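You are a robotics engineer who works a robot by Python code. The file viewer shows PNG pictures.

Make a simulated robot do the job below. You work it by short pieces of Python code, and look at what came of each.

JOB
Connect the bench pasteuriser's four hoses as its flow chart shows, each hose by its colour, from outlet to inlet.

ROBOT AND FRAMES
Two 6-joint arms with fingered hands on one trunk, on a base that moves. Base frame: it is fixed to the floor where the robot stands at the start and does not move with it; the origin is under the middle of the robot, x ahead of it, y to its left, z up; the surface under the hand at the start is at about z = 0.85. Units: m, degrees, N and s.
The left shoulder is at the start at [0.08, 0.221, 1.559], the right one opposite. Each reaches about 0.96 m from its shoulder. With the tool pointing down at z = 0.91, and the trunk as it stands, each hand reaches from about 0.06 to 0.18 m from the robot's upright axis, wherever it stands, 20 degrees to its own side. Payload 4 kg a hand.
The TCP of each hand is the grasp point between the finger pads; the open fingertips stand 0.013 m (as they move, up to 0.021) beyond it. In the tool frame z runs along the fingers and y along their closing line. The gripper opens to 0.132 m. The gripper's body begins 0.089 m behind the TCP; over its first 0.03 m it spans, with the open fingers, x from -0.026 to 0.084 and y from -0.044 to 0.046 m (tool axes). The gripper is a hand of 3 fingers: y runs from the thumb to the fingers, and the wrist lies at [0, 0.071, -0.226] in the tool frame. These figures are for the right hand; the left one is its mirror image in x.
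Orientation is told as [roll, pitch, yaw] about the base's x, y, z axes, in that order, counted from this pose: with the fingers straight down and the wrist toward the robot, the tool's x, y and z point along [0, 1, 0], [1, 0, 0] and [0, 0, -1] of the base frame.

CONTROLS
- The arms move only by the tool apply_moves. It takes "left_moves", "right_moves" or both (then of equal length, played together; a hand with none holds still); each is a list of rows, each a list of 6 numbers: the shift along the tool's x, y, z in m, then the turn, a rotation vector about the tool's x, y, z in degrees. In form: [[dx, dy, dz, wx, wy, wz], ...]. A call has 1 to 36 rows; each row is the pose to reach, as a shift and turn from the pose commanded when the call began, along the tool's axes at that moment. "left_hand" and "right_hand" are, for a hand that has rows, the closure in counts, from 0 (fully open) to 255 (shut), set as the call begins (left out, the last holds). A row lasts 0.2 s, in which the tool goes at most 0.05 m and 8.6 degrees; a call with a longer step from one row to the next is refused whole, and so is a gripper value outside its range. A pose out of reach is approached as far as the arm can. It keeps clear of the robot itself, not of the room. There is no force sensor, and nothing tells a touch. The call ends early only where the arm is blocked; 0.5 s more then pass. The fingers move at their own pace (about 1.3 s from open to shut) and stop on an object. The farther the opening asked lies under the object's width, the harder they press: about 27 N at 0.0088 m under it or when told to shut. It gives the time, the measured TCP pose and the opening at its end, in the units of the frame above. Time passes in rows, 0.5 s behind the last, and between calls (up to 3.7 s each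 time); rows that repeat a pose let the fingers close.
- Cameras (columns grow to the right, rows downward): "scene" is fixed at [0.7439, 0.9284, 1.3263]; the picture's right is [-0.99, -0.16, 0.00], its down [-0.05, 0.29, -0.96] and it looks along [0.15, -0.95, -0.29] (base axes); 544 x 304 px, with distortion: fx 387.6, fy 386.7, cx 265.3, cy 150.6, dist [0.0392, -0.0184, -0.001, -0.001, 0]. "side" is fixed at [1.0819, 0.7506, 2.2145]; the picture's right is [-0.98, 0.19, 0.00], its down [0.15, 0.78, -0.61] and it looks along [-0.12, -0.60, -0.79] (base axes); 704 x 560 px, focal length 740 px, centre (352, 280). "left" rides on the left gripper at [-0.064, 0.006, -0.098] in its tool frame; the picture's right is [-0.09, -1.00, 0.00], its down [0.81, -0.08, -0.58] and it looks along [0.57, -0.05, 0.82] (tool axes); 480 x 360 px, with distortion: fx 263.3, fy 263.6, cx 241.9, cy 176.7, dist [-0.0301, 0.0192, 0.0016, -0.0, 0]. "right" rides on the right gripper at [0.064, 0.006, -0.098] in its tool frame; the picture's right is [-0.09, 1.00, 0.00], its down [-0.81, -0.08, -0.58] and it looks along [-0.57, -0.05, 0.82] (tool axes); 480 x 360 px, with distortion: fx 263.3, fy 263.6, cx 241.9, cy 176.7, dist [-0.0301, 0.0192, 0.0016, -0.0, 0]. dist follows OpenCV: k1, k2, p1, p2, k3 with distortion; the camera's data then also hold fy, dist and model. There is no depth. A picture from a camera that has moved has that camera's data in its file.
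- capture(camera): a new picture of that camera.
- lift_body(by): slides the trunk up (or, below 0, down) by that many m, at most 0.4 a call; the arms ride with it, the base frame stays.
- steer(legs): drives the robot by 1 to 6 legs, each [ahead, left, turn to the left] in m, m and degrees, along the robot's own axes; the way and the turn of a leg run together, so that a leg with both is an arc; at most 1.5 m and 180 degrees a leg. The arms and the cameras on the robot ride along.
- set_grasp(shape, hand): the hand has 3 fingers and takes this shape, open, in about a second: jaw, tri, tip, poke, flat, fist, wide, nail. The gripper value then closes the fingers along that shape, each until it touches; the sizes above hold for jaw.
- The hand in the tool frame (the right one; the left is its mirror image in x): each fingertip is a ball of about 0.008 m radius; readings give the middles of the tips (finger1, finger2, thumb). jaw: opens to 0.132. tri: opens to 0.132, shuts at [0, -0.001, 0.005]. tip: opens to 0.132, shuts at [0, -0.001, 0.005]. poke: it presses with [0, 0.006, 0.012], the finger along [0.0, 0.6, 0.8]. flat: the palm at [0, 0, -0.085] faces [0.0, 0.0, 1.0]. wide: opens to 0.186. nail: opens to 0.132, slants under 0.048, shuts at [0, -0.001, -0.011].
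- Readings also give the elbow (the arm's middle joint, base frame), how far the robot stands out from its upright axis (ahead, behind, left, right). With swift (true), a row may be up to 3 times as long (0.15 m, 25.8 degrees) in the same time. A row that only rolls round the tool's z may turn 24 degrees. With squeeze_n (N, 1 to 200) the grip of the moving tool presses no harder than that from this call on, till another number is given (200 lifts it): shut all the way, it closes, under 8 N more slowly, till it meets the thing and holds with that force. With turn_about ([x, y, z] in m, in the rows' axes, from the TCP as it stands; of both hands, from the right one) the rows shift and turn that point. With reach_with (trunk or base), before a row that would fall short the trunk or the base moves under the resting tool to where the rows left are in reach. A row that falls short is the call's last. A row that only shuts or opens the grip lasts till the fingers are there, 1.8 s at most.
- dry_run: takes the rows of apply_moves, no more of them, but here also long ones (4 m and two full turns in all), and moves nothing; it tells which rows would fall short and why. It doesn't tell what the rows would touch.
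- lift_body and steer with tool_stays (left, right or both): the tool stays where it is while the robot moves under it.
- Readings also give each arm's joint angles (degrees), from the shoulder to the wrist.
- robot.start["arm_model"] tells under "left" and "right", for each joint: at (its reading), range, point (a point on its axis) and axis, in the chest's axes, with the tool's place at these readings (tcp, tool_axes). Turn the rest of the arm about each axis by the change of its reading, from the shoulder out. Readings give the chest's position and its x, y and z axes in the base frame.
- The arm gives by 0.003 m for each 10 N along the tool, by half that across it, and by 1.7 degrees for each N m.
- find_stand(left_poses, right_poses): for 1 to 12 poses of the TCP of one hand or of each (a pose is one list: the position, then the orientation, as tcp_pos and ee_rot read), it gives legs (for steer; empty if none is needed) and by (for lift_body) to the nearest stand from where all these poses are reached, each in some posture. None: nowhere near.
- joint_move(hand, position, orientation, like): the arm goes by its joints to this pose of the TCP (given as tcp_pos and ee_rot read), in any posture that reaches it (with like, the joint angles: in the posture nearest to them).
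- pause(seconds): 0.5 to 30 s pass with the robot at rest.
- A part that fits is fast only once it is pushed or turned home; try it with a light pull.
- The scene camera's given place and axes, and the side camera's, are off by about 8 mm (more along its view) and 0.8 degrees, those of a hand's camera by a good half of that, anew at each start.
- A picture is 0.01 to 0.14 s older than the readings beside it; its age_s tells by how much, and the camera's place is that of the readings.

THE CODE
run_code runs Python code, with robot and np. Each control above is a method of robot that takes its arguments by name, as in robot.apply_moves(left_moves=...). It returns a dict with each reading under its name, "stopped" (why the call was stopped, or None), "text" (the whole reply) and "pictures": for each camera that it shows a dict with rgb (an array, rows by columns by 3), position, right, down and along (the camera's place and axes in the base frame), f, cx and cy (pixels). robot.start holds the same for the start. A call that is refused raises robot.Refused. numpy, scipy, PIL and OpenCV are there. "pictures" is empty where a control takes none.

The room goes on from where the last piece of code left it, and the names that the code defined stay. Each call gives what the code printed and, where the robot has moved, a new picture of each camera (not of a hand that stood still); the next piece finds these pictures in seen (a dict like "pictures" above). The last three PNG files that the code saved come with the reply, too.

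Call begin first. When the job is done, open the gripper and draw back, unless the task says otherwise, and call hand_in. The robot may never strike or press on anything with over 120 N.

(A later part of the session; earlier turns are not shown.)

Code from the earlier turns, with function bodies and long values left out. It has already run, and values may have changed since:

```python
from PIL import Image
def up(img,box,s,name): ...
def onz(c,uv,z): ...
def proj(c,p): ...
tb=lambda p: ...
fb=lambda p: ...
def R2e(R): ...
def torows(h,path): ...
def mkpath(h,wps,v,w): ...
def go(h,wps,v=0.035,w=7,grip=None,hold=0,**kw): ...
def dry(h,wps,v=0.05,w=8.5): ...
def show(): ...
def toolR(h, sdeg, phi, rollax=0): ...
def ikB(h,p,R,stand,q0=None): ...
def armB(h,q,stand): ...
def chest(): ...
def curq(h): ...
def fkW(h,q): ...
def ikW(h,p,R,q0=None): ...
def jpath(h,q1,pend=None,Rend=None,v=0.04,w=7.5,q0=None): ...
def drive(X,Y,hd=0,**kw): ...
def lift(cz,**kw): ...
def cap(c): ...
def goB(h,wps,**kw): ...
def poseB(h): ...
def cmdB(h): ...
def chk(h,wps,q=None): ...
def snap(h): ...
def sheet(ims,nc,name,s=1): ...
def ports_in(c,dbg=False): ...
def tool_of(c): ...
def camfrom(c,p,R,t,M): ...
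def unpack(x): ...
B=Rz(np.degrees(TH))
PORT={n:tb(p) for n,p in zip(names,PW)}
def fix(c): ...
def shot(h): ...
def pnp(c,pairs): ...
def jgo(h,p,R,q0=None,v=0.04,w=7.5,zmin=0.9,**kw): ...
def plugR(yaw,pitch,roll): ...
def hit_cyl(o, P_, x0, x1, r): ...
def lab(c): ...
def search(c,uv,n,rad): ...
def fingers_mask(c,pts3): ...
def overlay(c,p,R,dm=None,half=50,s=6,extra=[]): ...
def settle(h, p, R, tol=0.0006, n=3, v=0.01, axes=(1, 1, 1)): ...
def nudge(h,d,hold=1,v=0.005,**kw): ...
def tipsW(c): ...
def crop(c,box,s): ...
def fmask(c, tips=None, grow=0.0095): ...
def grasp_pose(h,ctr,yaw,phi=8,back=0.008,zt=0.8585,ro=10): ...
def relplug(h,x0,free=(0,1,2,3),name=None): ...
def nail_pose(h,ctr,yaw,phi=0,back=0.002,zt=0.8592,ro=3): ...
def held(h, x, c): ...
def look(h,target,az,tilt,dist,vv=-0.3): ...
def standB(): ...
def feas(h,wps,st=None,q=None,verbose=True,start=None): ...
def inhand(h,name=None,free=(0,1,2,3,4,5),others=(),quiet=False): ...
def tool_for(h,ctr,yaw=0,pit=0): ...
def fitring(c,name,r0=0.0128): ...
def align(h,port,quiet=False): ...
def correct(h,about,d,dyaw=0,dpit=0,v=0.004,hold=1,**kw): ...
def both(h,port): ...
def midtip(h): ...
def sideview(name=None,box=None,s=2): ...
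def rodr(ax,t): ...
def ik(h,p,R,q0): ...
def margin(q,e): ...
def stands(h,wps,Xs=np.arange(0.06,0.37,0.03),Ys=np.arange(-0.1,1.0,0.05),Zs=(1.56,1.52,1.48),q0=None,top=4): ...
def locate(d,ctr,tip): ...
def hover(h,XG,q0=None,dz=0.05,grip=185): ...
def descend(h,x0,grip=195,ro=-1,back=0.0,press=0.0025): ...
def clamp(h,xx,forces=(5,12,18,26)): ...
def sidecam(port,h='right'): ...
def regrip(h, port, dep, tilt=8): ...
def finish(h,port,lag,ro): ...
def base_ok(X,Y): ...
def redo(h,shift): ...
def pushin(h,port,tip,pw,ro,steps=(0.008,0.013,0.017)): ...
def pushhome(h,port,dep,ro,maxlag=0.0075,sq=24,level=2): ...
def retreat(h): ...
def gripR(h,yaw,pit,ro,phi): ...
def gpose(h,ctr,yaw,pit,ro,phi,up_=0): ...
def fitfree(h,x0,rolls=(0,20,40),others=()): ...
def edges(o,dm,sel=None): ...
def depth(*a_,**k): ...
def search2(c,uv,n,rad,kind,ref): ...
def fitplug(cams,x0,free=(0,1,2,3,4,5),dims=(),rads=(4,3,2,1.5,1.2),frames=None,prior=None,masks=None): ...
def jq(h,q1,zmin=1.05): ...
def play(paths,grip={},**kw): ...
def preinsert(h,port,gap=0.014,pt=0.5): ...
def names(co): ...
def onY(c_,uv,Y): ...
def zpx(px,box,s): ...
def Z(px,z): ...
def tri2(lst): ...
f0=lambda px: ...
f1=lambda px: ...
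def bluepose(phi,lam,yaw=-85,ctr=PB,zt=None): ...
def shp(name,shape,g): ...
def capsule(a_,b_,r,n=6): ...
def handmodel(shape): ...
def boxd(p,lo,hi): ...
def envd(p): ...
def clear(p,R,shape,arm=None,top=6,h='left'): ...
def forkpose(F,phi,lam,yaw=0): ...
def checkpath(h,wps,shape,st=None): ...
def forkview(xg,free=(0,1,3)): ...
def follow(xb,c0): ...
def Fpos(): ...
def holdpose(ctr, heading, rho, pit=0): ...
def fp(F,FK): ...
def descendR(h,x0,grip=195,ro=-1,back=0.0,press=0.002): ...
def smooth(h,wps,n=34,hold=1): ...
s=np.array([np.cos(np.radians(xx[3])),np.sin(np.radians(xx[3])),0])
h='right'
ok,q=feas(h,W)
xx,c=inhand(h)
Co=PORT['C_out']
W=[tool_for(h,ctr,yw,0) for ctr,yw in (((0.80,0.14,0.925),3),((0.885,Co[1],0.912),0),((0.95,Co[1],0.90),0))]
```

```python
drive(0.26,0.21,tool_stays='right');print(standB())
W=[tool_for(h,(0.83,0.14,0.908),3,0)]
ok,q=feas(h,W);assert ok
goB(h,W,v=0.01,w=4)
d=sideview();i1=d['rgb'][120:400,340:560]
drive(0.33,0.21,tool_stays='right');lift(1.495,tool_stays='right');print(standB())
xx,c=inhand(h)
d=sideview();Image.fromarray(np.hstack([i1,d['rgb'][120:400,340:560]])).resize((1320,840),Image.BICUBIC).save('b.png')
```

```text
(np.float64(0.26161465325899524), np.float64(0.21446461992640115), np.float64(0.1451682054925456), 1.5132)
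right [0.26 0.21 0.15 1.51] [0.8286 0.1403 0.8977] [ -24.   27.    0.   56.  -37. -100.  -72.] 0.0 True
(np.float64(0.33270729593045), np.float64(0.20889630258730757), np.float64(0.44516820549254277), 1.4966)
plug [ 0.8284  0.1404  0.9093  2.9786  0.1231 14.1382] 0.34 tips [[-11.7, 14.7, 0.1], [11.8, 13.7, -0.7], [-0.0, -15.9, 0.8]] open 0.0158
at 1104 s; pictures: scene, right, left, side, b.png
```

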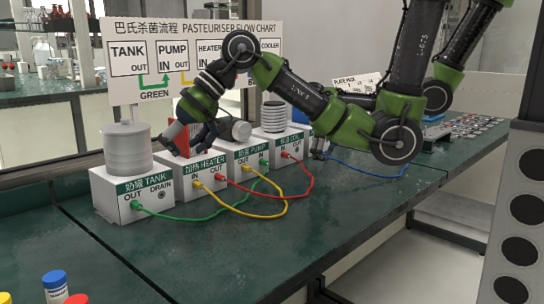

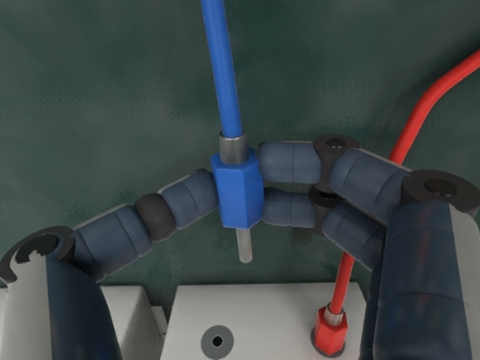

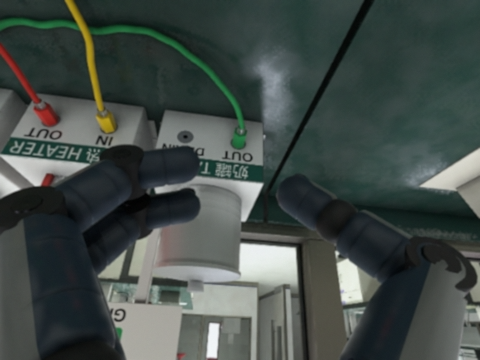

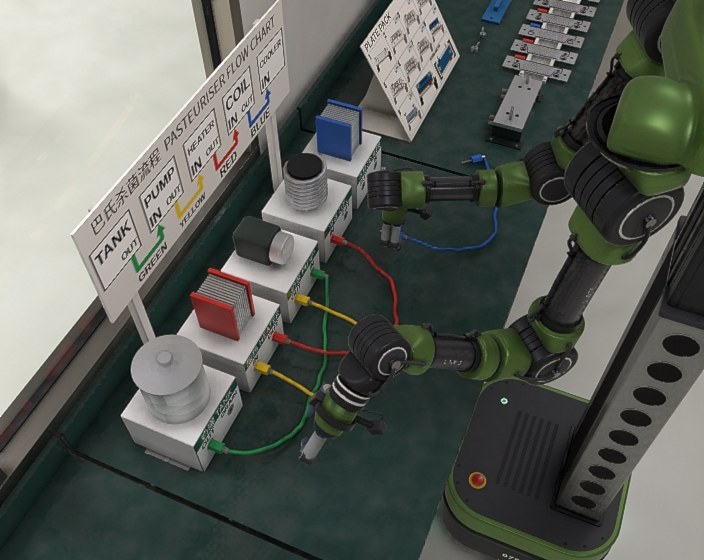

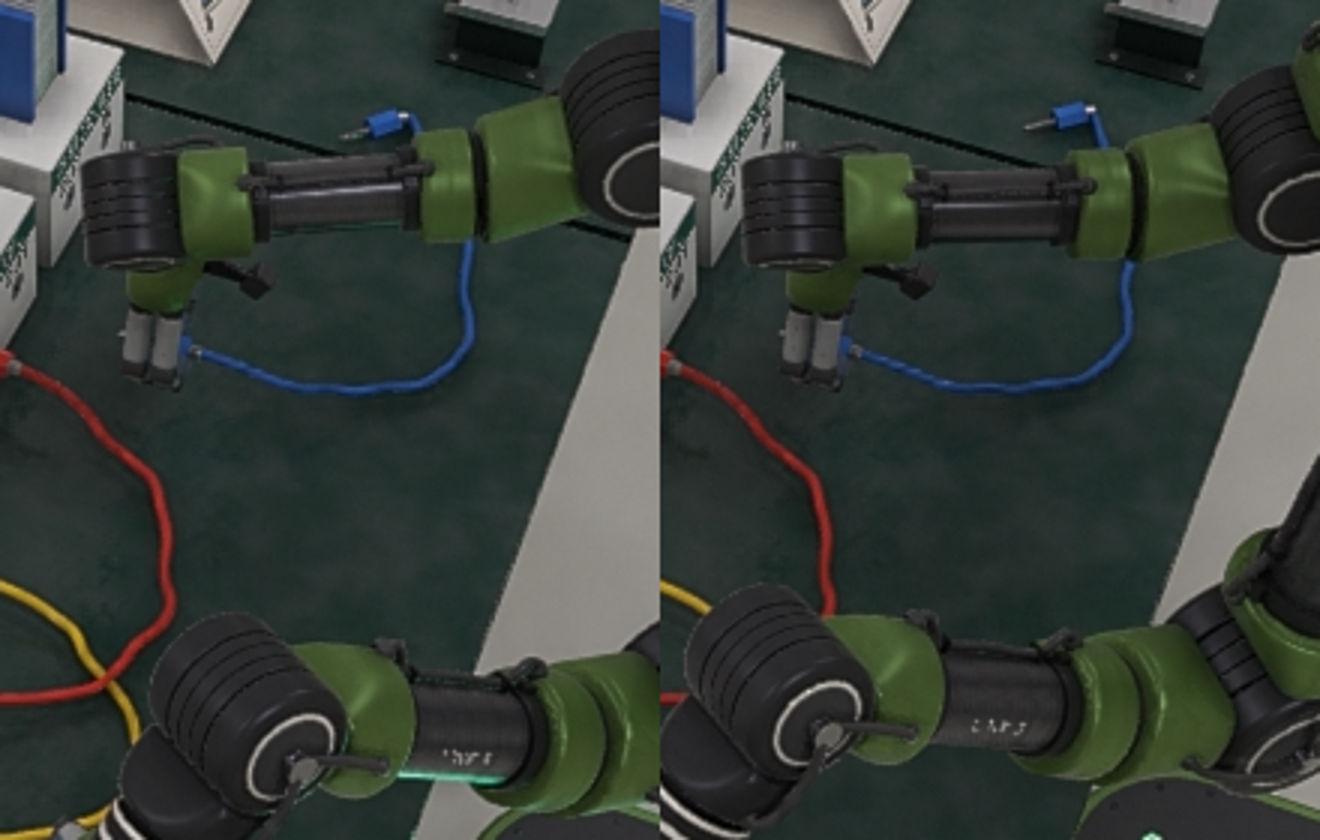

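```python
W=[tool_for(h,(0.885,Co[1],0.91),0,0)]
ok,q=feas(h,W);assert ok
goB(h,W,v=0.012,w=4)
xx,c,pw,tip=preinsert('right','C_out')
wl=[(np.array([0.80,0.55,1.08]),toolR('left',-10,28)),(np.array([0.86,0.41,1.03]),toolR('left',-45,42)),(np.array([0.905,0.285,0.975]),toolR('left',-64,55))]
ok,q=feas('left',wl);print(dry('left',[(fb(p),B@R) for p,R in wl]))
```

```text
right [0.33 0.21 0.45 1.5 ] [0.8847 0.1192 0.898 ] [ -22.   23.    0.   66.  -37. -106.  -74.] 0.0 True
plug [ 0.9126  0.1174  0.8968  0.379  -0.6356 12.6144] 0.3 tips [[-13.5, 14.9, 3.0], [9.9, 14.0, 1.7], [-1.8, -15.6, 3.5]] open 0.0161
C_out [ 0.   0.1 -1.3] tip-port mm [-13.2  -1.1  -1.4] yaw,pitch [ 0.4 -0.6]
plug [ 0.9236  0.1173  0.8943  0.5842 -3.4134 10.7156] 0.33 tips [[-16.2, 15.6, 8.1], [7.1, 14.4, 5.3], [-4.8, -15.0, 8.0]] open 0.0161
C_out [ 0.  -0.  -0.7] tip-port mm [-2.3 -1.  -2.3] yaw,pitch [ 0.6 -3.4]
plug [ 0.922   0.1191  0.8964  0.4894 -3.4677  9.3709] 0.28 tips [[-17.2, 16.0, 11.2], [6.0, 14.6, 7.2], [-6.1, -14.8, 10.5]] open 0.016
C_out [ 0.  -0.3 -0.2] tip-port mm [-3.9  1.  -0.7] yaw,pitch [ 0.5 -3.5]
[ 7.5     0.5    89.8452]
left [0.33 0.21 0.45 1.5 ] [0.8  0.55 1.08] [  14.  -10.    0.  133.  -26.  -83. -110.] 0.0 True
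left [0.33 0.21 0.45 1.5 ] [0.86 0.41 1.03] [   7.  -12.    0.  121.    1.  -54. -126.] 0.0 True
left [0.33 0.21 0.45 1.5 ] [0.905 0.285 0.975] [  -2.   -5.    0.   99.   28.  -34. -145.] 0.0 True
every row is in reach
left fingertips at the last pose, as now bent (base frame): [[0.885, -0.261, 0.971], [0.883, -0.274, 0.991], [0.935, -0.275, 0.981]]
at 1111 s; pictures: scene, right, side, a.png
```

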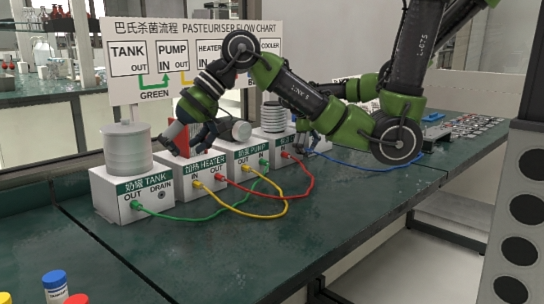

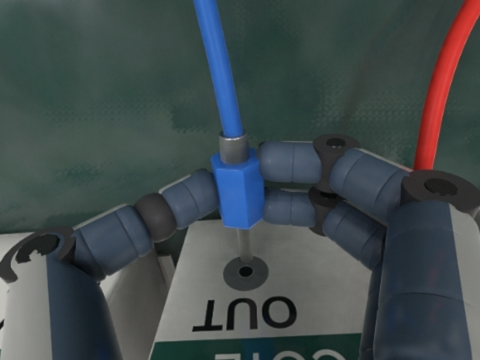

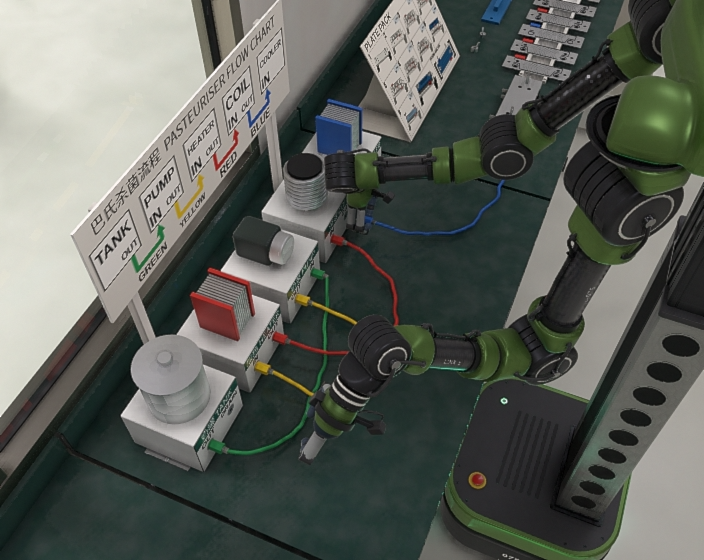

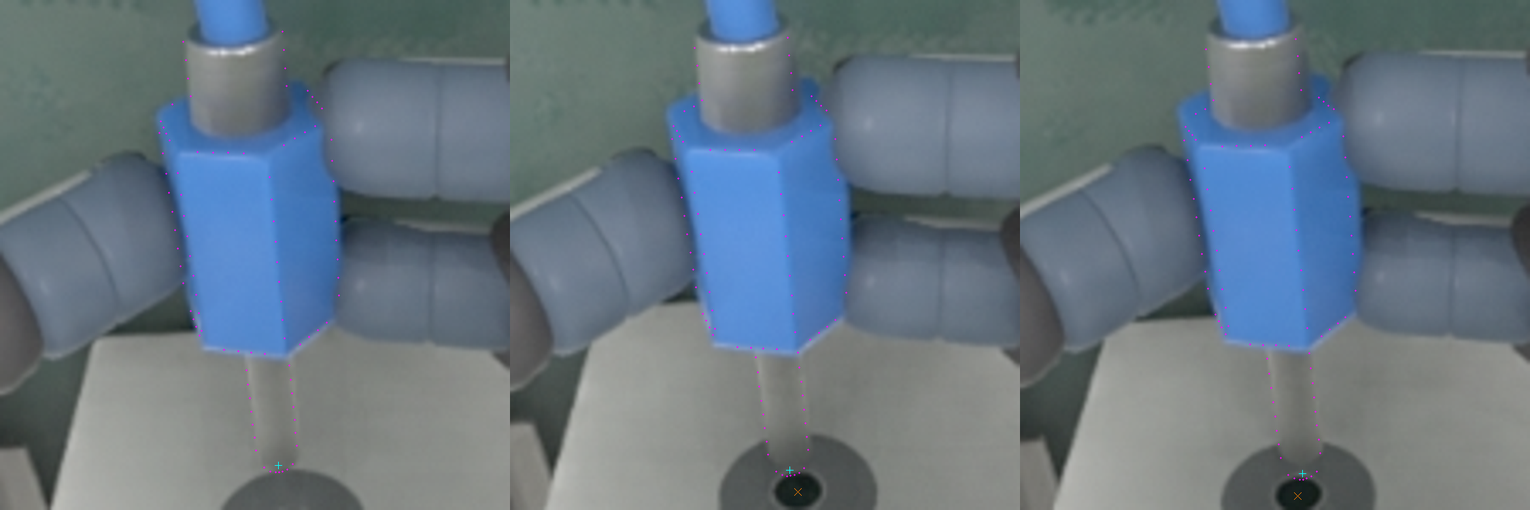

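```python
pm,Rm=poseB('right');mid=pm+Rm@[0,0,-0.0115];print(mid)
correct('right',mid,[0.916-mid[0],0,0.9015-mid[2]],0,-5,hold=1)
goB('left',wl,v=0.035,w=8,grip=200,hold=1)
cl=shot('left');p2,_=fitring(cl,'C_out');print(p2,proj(cl,fb(p2)))
u=proj(cl,fb(p2)).round().astype(int);bx=(u[0]-88,u[1]-35,u[0]+12,u[1]+15);up(cl['rgb'],bx,14,'b.png')
c=shot('right');up(c['rgb'],(170,120,310,300),5,'a.png')
```

```text
[0.9162 0.1211 0.9055]
[0.9698 0.1174 0.9009] [222.7456 110.9629]
at 1117 s; pictures: scene, right, left, side, b.png, a.png
```

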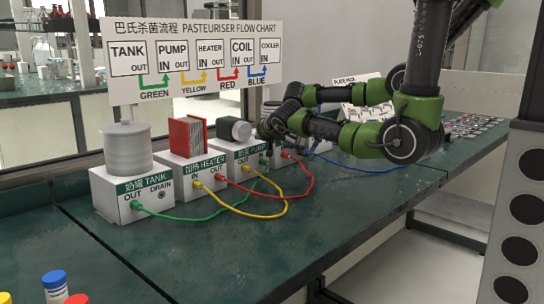

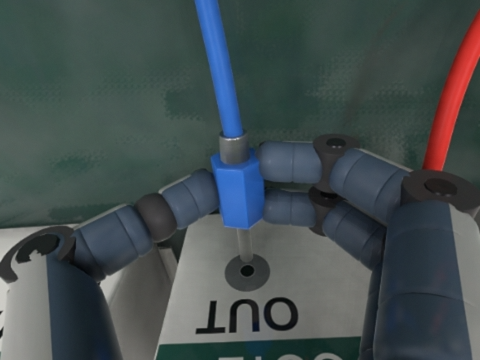

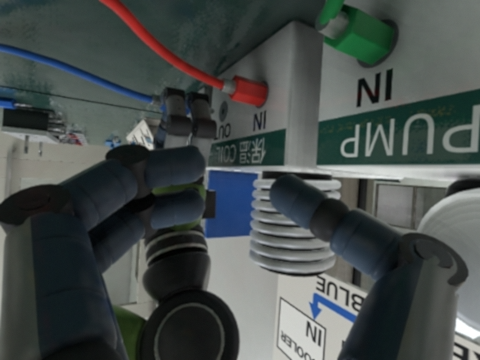

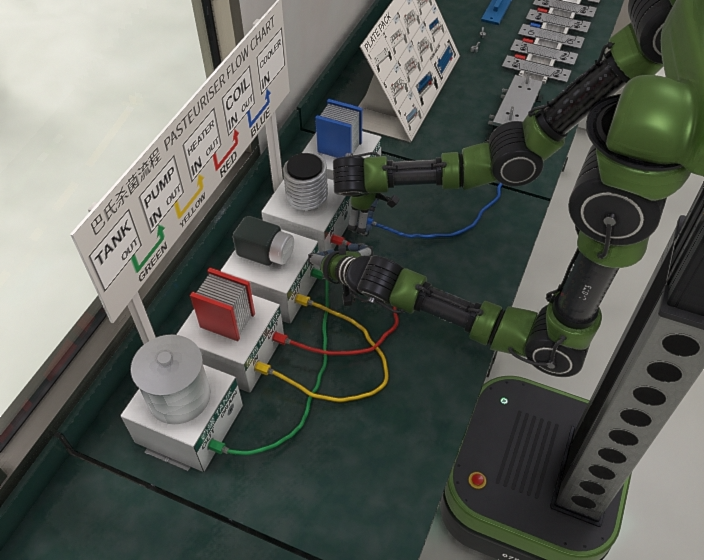

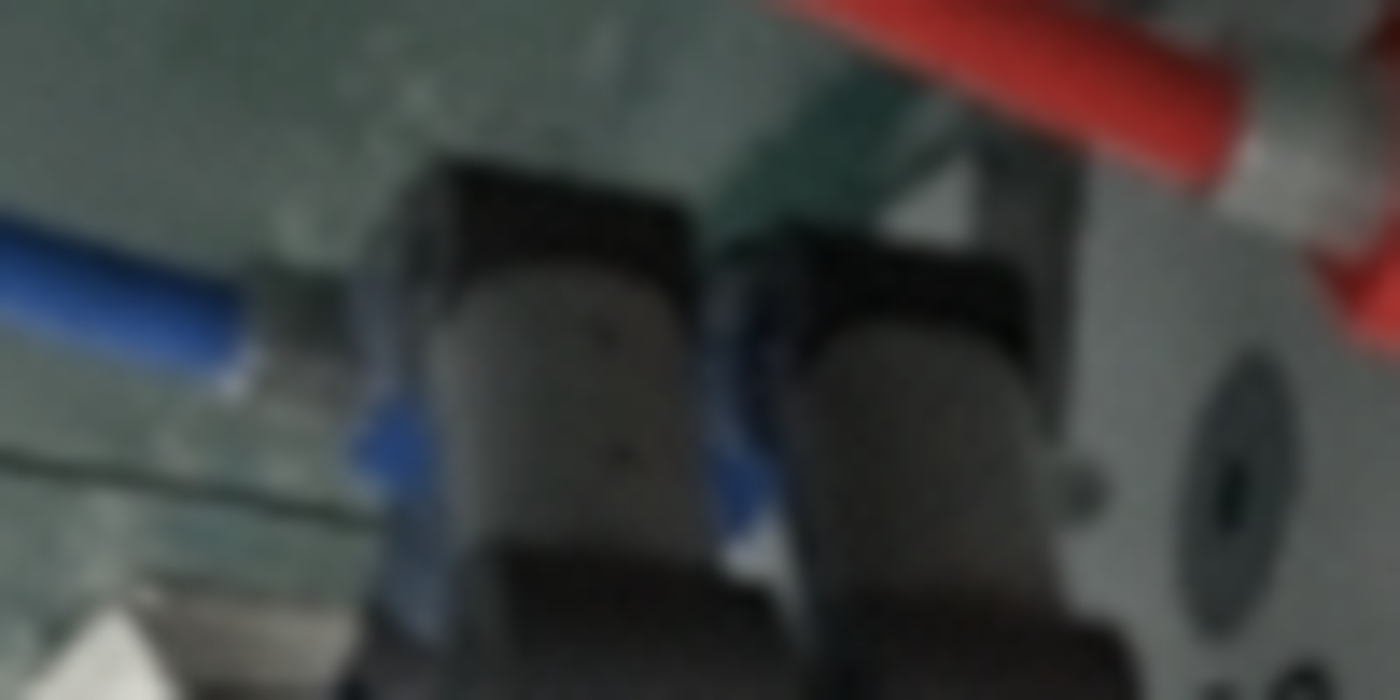

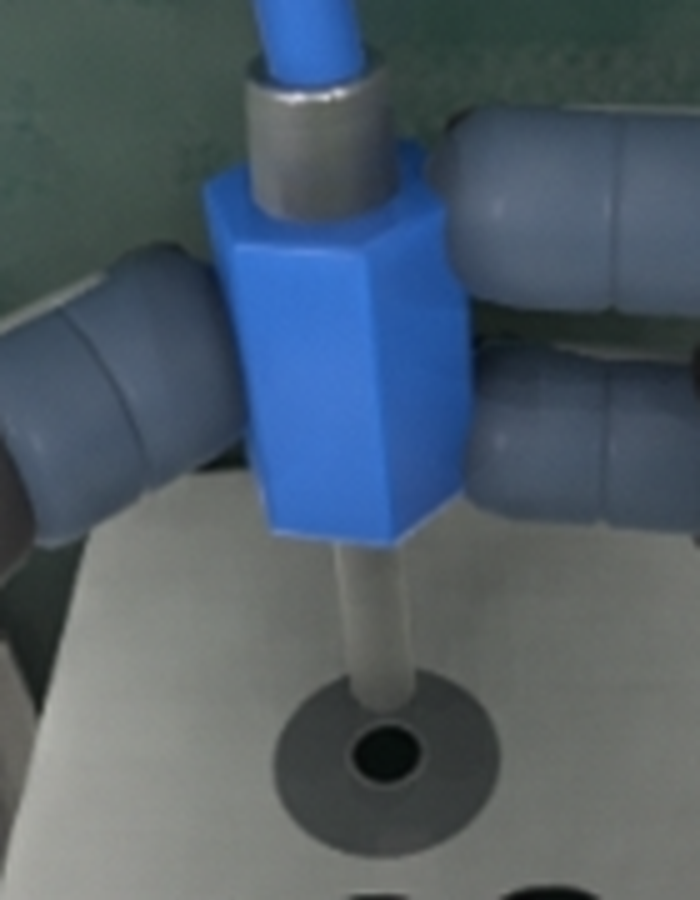

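```python
P=[onY(cl,zpx(px,bx,14),p2[1]) for px in ((1235,492),(1078,490),(240,335))]
print(((P[1]-P[0])*1000).round(1),((P[2]-P[0])*1000).round(1),np.degrees(np.arctan2(P[2][2]-P[1][2],P[1][0]-P[2][0])))
pw,_=fitring(c,'C_out');b2=(170,120,310,300)
dz1=(P[1]-P[0])[2];dz2=(P[2]-P[0])[2]
Q1=tb(onz(c,zpx((383,688),b2,5),pw[2]+dz1));Q2=tb(onz(c,zpx((323,190),b2,5),pw[2]+dz2*0.8+dz1*.2));Q0=tb(onz(c,zpx((386,753),b2,5),pw[2]))
print(((Q1-Q0)*1000).round(1),((Q2-Q0)*1000).round(1),np.degrees(np.arctan2(Q1[1]-Q2[1],Q1[0]-Q2[0])))
print(R2e(poseB('right')[1]))
```

```text
[-13.7   0.    2.3] [-78.8   0.    2.4] 0.12578859507137863
[-12.9   0.8   2.3] [-69.1   1.    2.4] -0.22986404974316701
[ 2.2     0.4    89.7452]
at 1117 s; pictures: none, as the robot has not moved
```

```python
nudge('right',[0.007,-0.0008,-0.0022],v=0.003,hold=2)
cl=shot('left');up(cl['rgb'],bx,14,'b.png')
c=fix(snap('right'));up(c['rgb'],b2,5,'a.png')
```

```text
at 1119 s; pictures: scene, right, side, b.png, a.png
```

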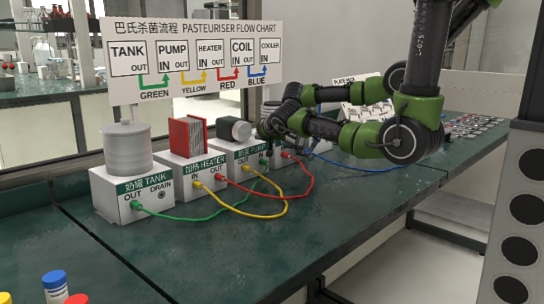

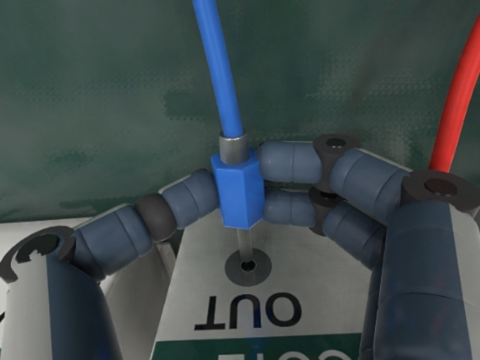

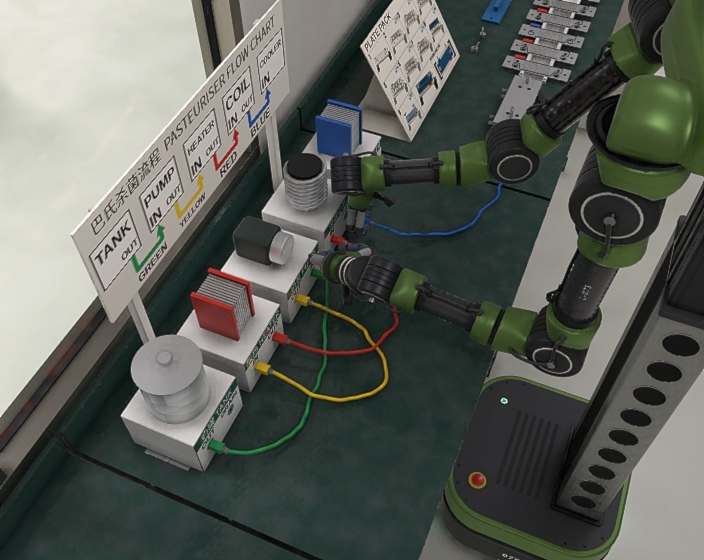

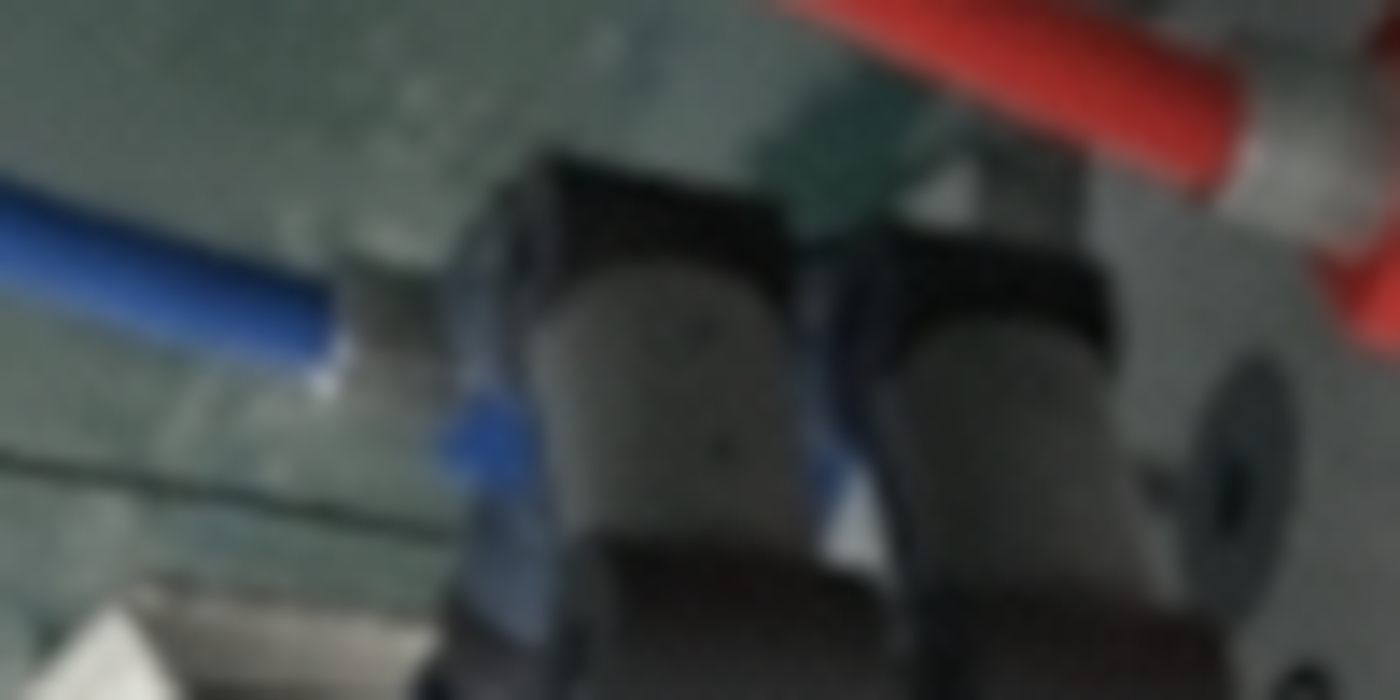

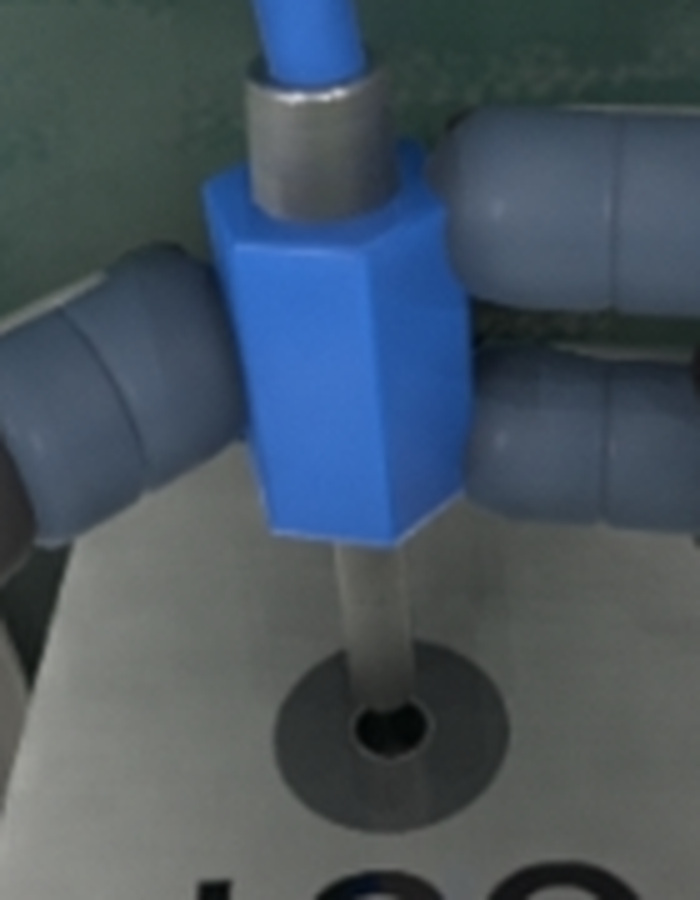

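```python
P=[onY(cl,zpx(px,bx,14),p2[1]) for px in ((1235,494),(1165,490),(328,330))]
print(((P[1]-P[0])*1000).round(1),((P[2]-P[0])*1000).round(1))
pw,_=fitring(c,'C_out')
dz1=(P[1]-P[0])[2]
Q1=tb(onz(c,zpx((383,688),b2,5),pw[2]+dz1));Q0=tb(onz(c,zpx((391,728),b2,5),pw[2]));print(((Q1-Q0)*1000).round(1))
e_=Q1-Q0
nudge('right',[0,-np.clip(e_[1],-.001,.001),-np.clip(dz1,-.001,.001)*0.7],hold=0)
dep,xx,lag=pushin('right','C_out',pw+[-0.0035,0,0],pw,12,steps=(0.003,0.008,0.0115))
```

```text
[-6.2  0.   0.8] [-72.7   0.    0.7]
[-7.  -0.2  0.8]
depth 2.4 by hand 4.2 lag [-1.2 -0.3  0.1] open 0.016 yaw,roll [ 0.1 12.5]
depth 6.8 by hand 8.3 lag [-0.3 -0.8  0.5] open 0.016 yaw,roll [-0.   9.1]
depth 9.8 by hand 11.6 lag [-0.1 -0.2  0.7] open 0.0157 yaw,roll [-1.1 12.4]
at 1124 s; pictures: scene, right, side, a.png
```

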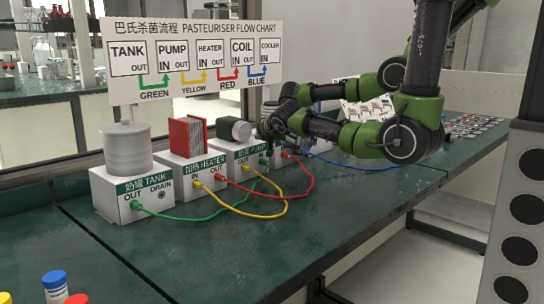

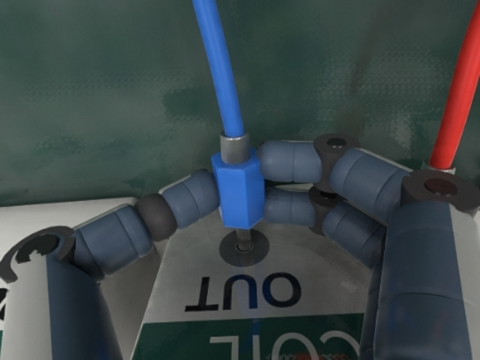

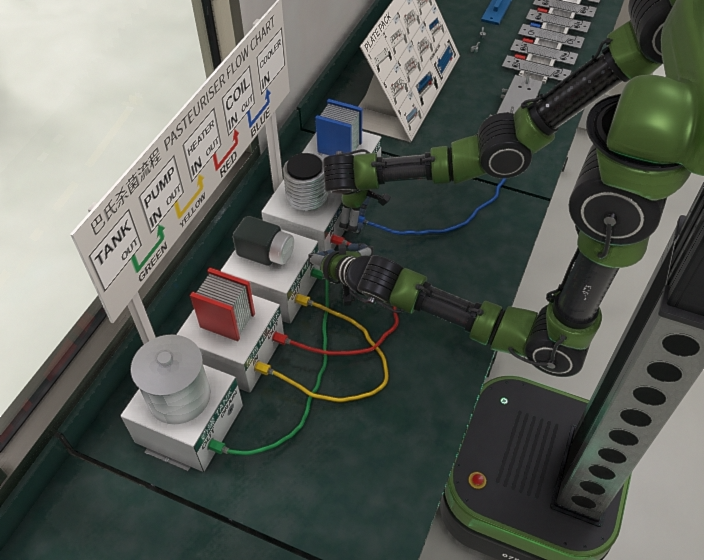

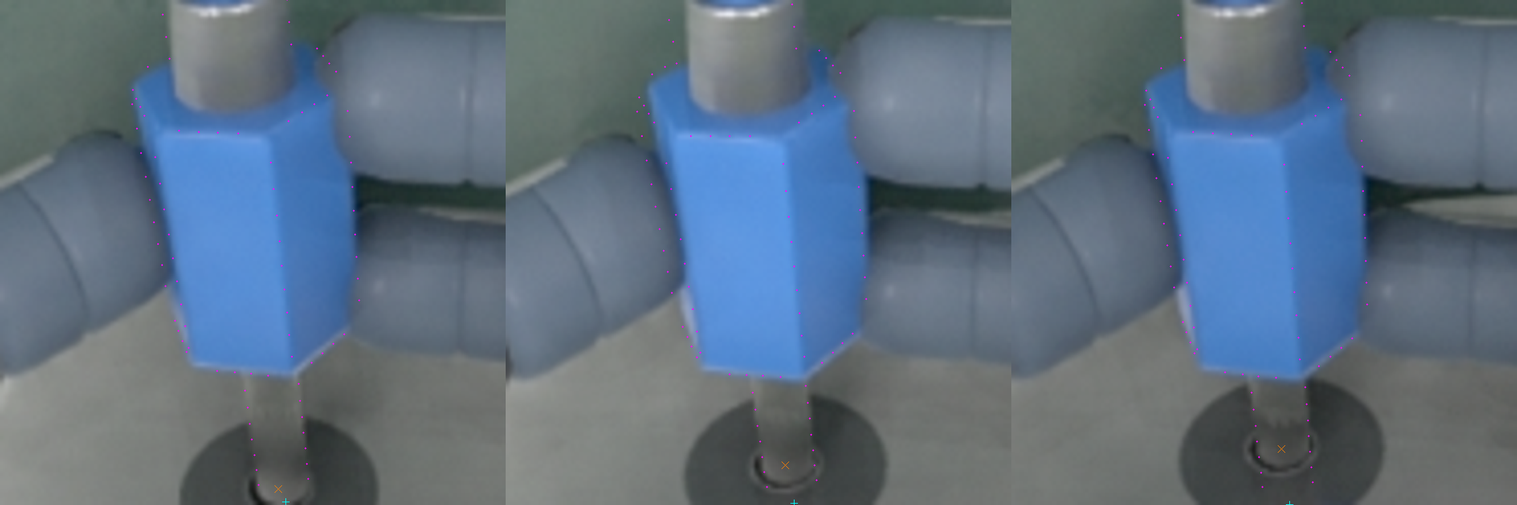

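```python
pa=poseB('right')[0]
nudge('right',[0.0025,0,0.0003],v=0.002,hold=1);c=shot('right');print(((tb(c['p'])-pa)*1000).round(1))
dep,xx,c=depth('right','C_out',guess=(0.012,0.010),roll=(xx[5],));ov=[c['ov']]
dep,xx,c=regrip('right','C_out',dep);ov.append(c['ov']);sheet(ov,2,'a.png',.8);print(curq('right'))
```

```text
[ 1.3 -0.1  0.8]
C_out depth mm 11.5 yaw,roll [-1.2 13.4] score 4.52
C_out depth mm 10.2 yaw,roll [ 0.2 14.2] score 3.97
C_out depth mm 8.8 yaw,roll [ 0.8 14.2] score 3.58
mid rel plug [-8.1 -0.7 -0.4]
[-22.   20.9   0.   67.5 -40.2 -92.6 -71.8]
at 1131 s; pictures: scene, right, side, a.png
```

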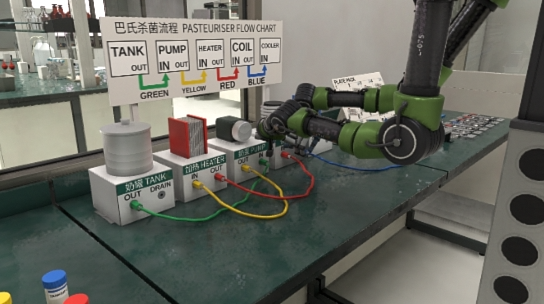

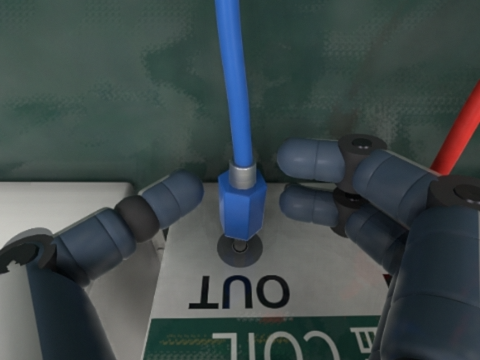

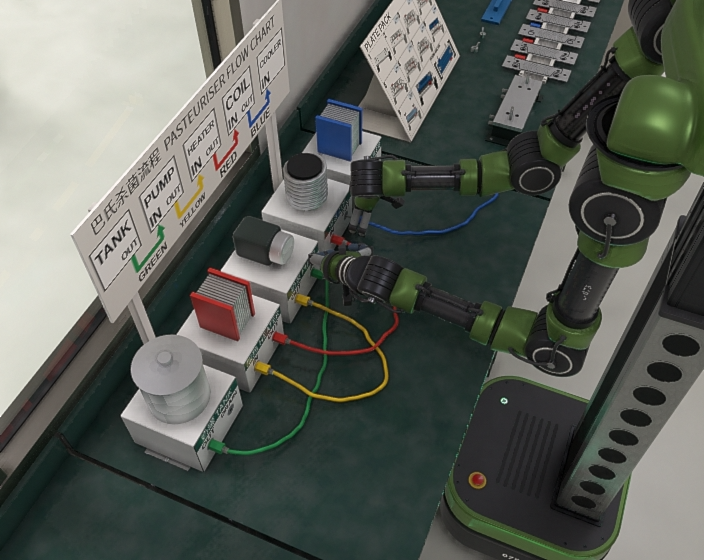

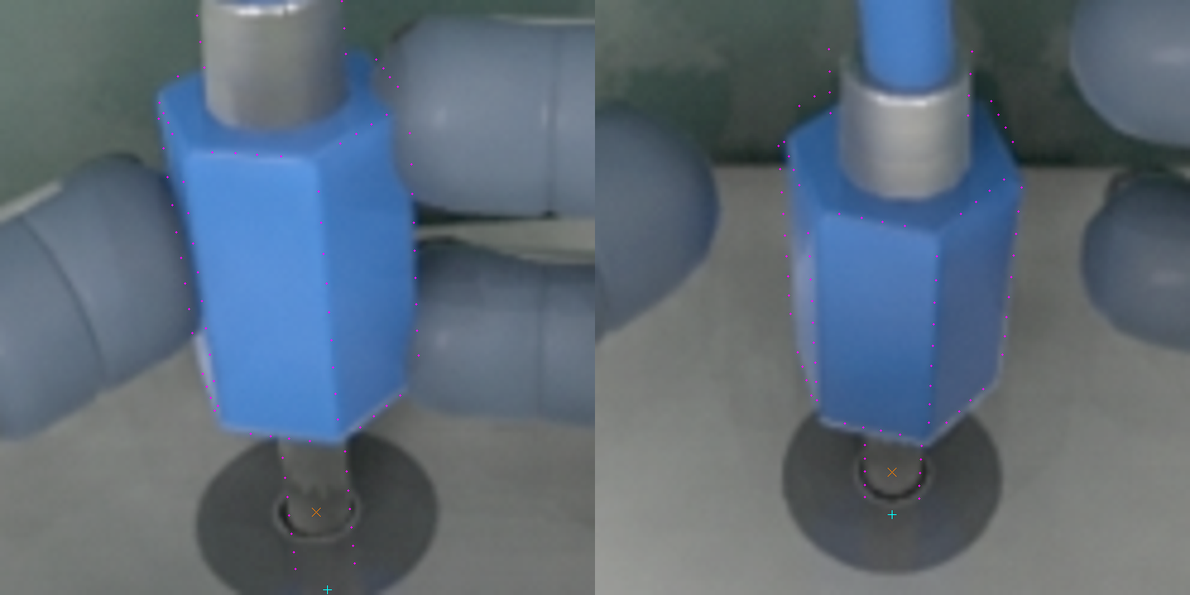

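```python
dep,xx,lag=pushhome('right','C_out',dep+1,xx[5],level=1)
```

```text
depth 15.2 by hand 13.3 lag [1.5 0.9 0.4] open 0.0137 yaw,roll [-0.  12.3]
depth 17.7 by hand 17.0 lag [ 2.8 -0.5  0.9] open 0.0137 yaw,roll [-0.1 19.4]
depth 22.4 by hand 21.3 lag [3.5 1.  0.5] open 0.0137 yaw,roll [-0.9 17.8]
depth 27.1 by hand 25.9 lag [3.9 0.8 1.3] open 0.0137 yaw,roll [-0.8 17.9]
depth 28.6 by hand 28.3 lag [ 3.6 -0.2  0.7] open 0.0137 yaw,roll [-0.7 17.7]
depth 30.2 by hand 28.5 lag [5.3 0.4 0.4] open 0.0137 yaw,roll [ 0.2 18. ]
depth 30.1 by hand 28.7 lag [7.1 0.5 0.8] open 0.0138 yaw,roll [-0.4 19.5]
at 1144 s; pictures: scene, right, side, a.png
```

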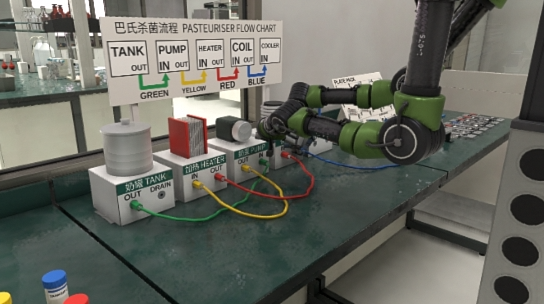

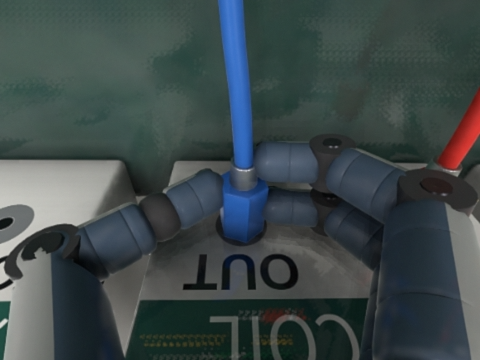

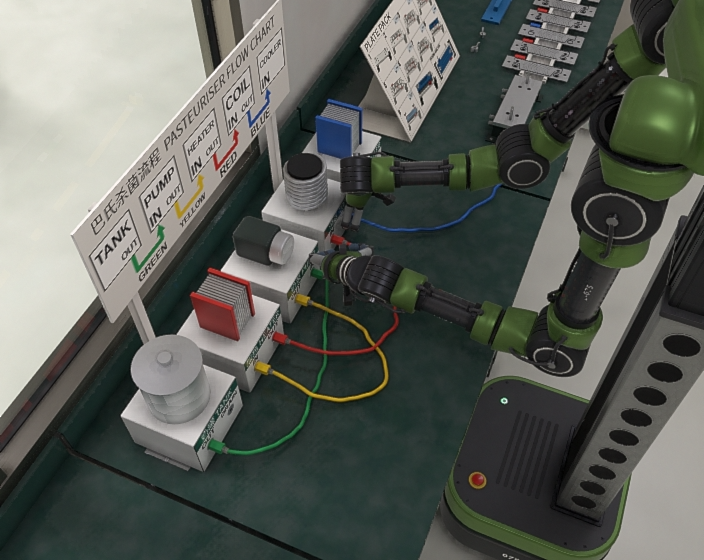

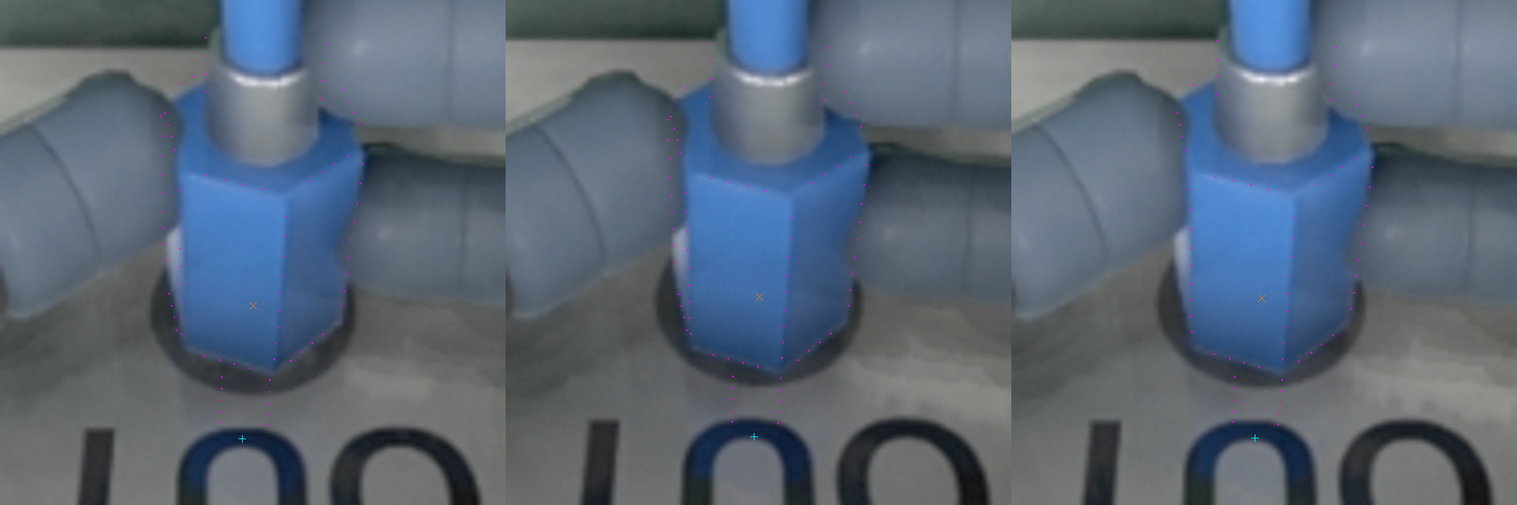

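```python
d2=finish('right','C_out',lag*[1,.5,.5],xx[5]);print(d2)
retreat('right')
cl=shot('left');up(cl['rgb'],(150,60,310,150),8,'b.png')
goB('left',[wl[1],wl[0]],v=0.04,w=8)
d=sideview('c.png',(380,90,580,270),5)
```

```text
C_out depth mm 30.0 yaw,roll [-0.1 18.8] score 3.4
C_out depth mm 29.6 yaw,roll [-0.2 18.8] score 3.24
hand went back 4.9
29.55112627383949
at 1161 s; pictures: scene, right, left, side, a.png, b.png, c.png
```

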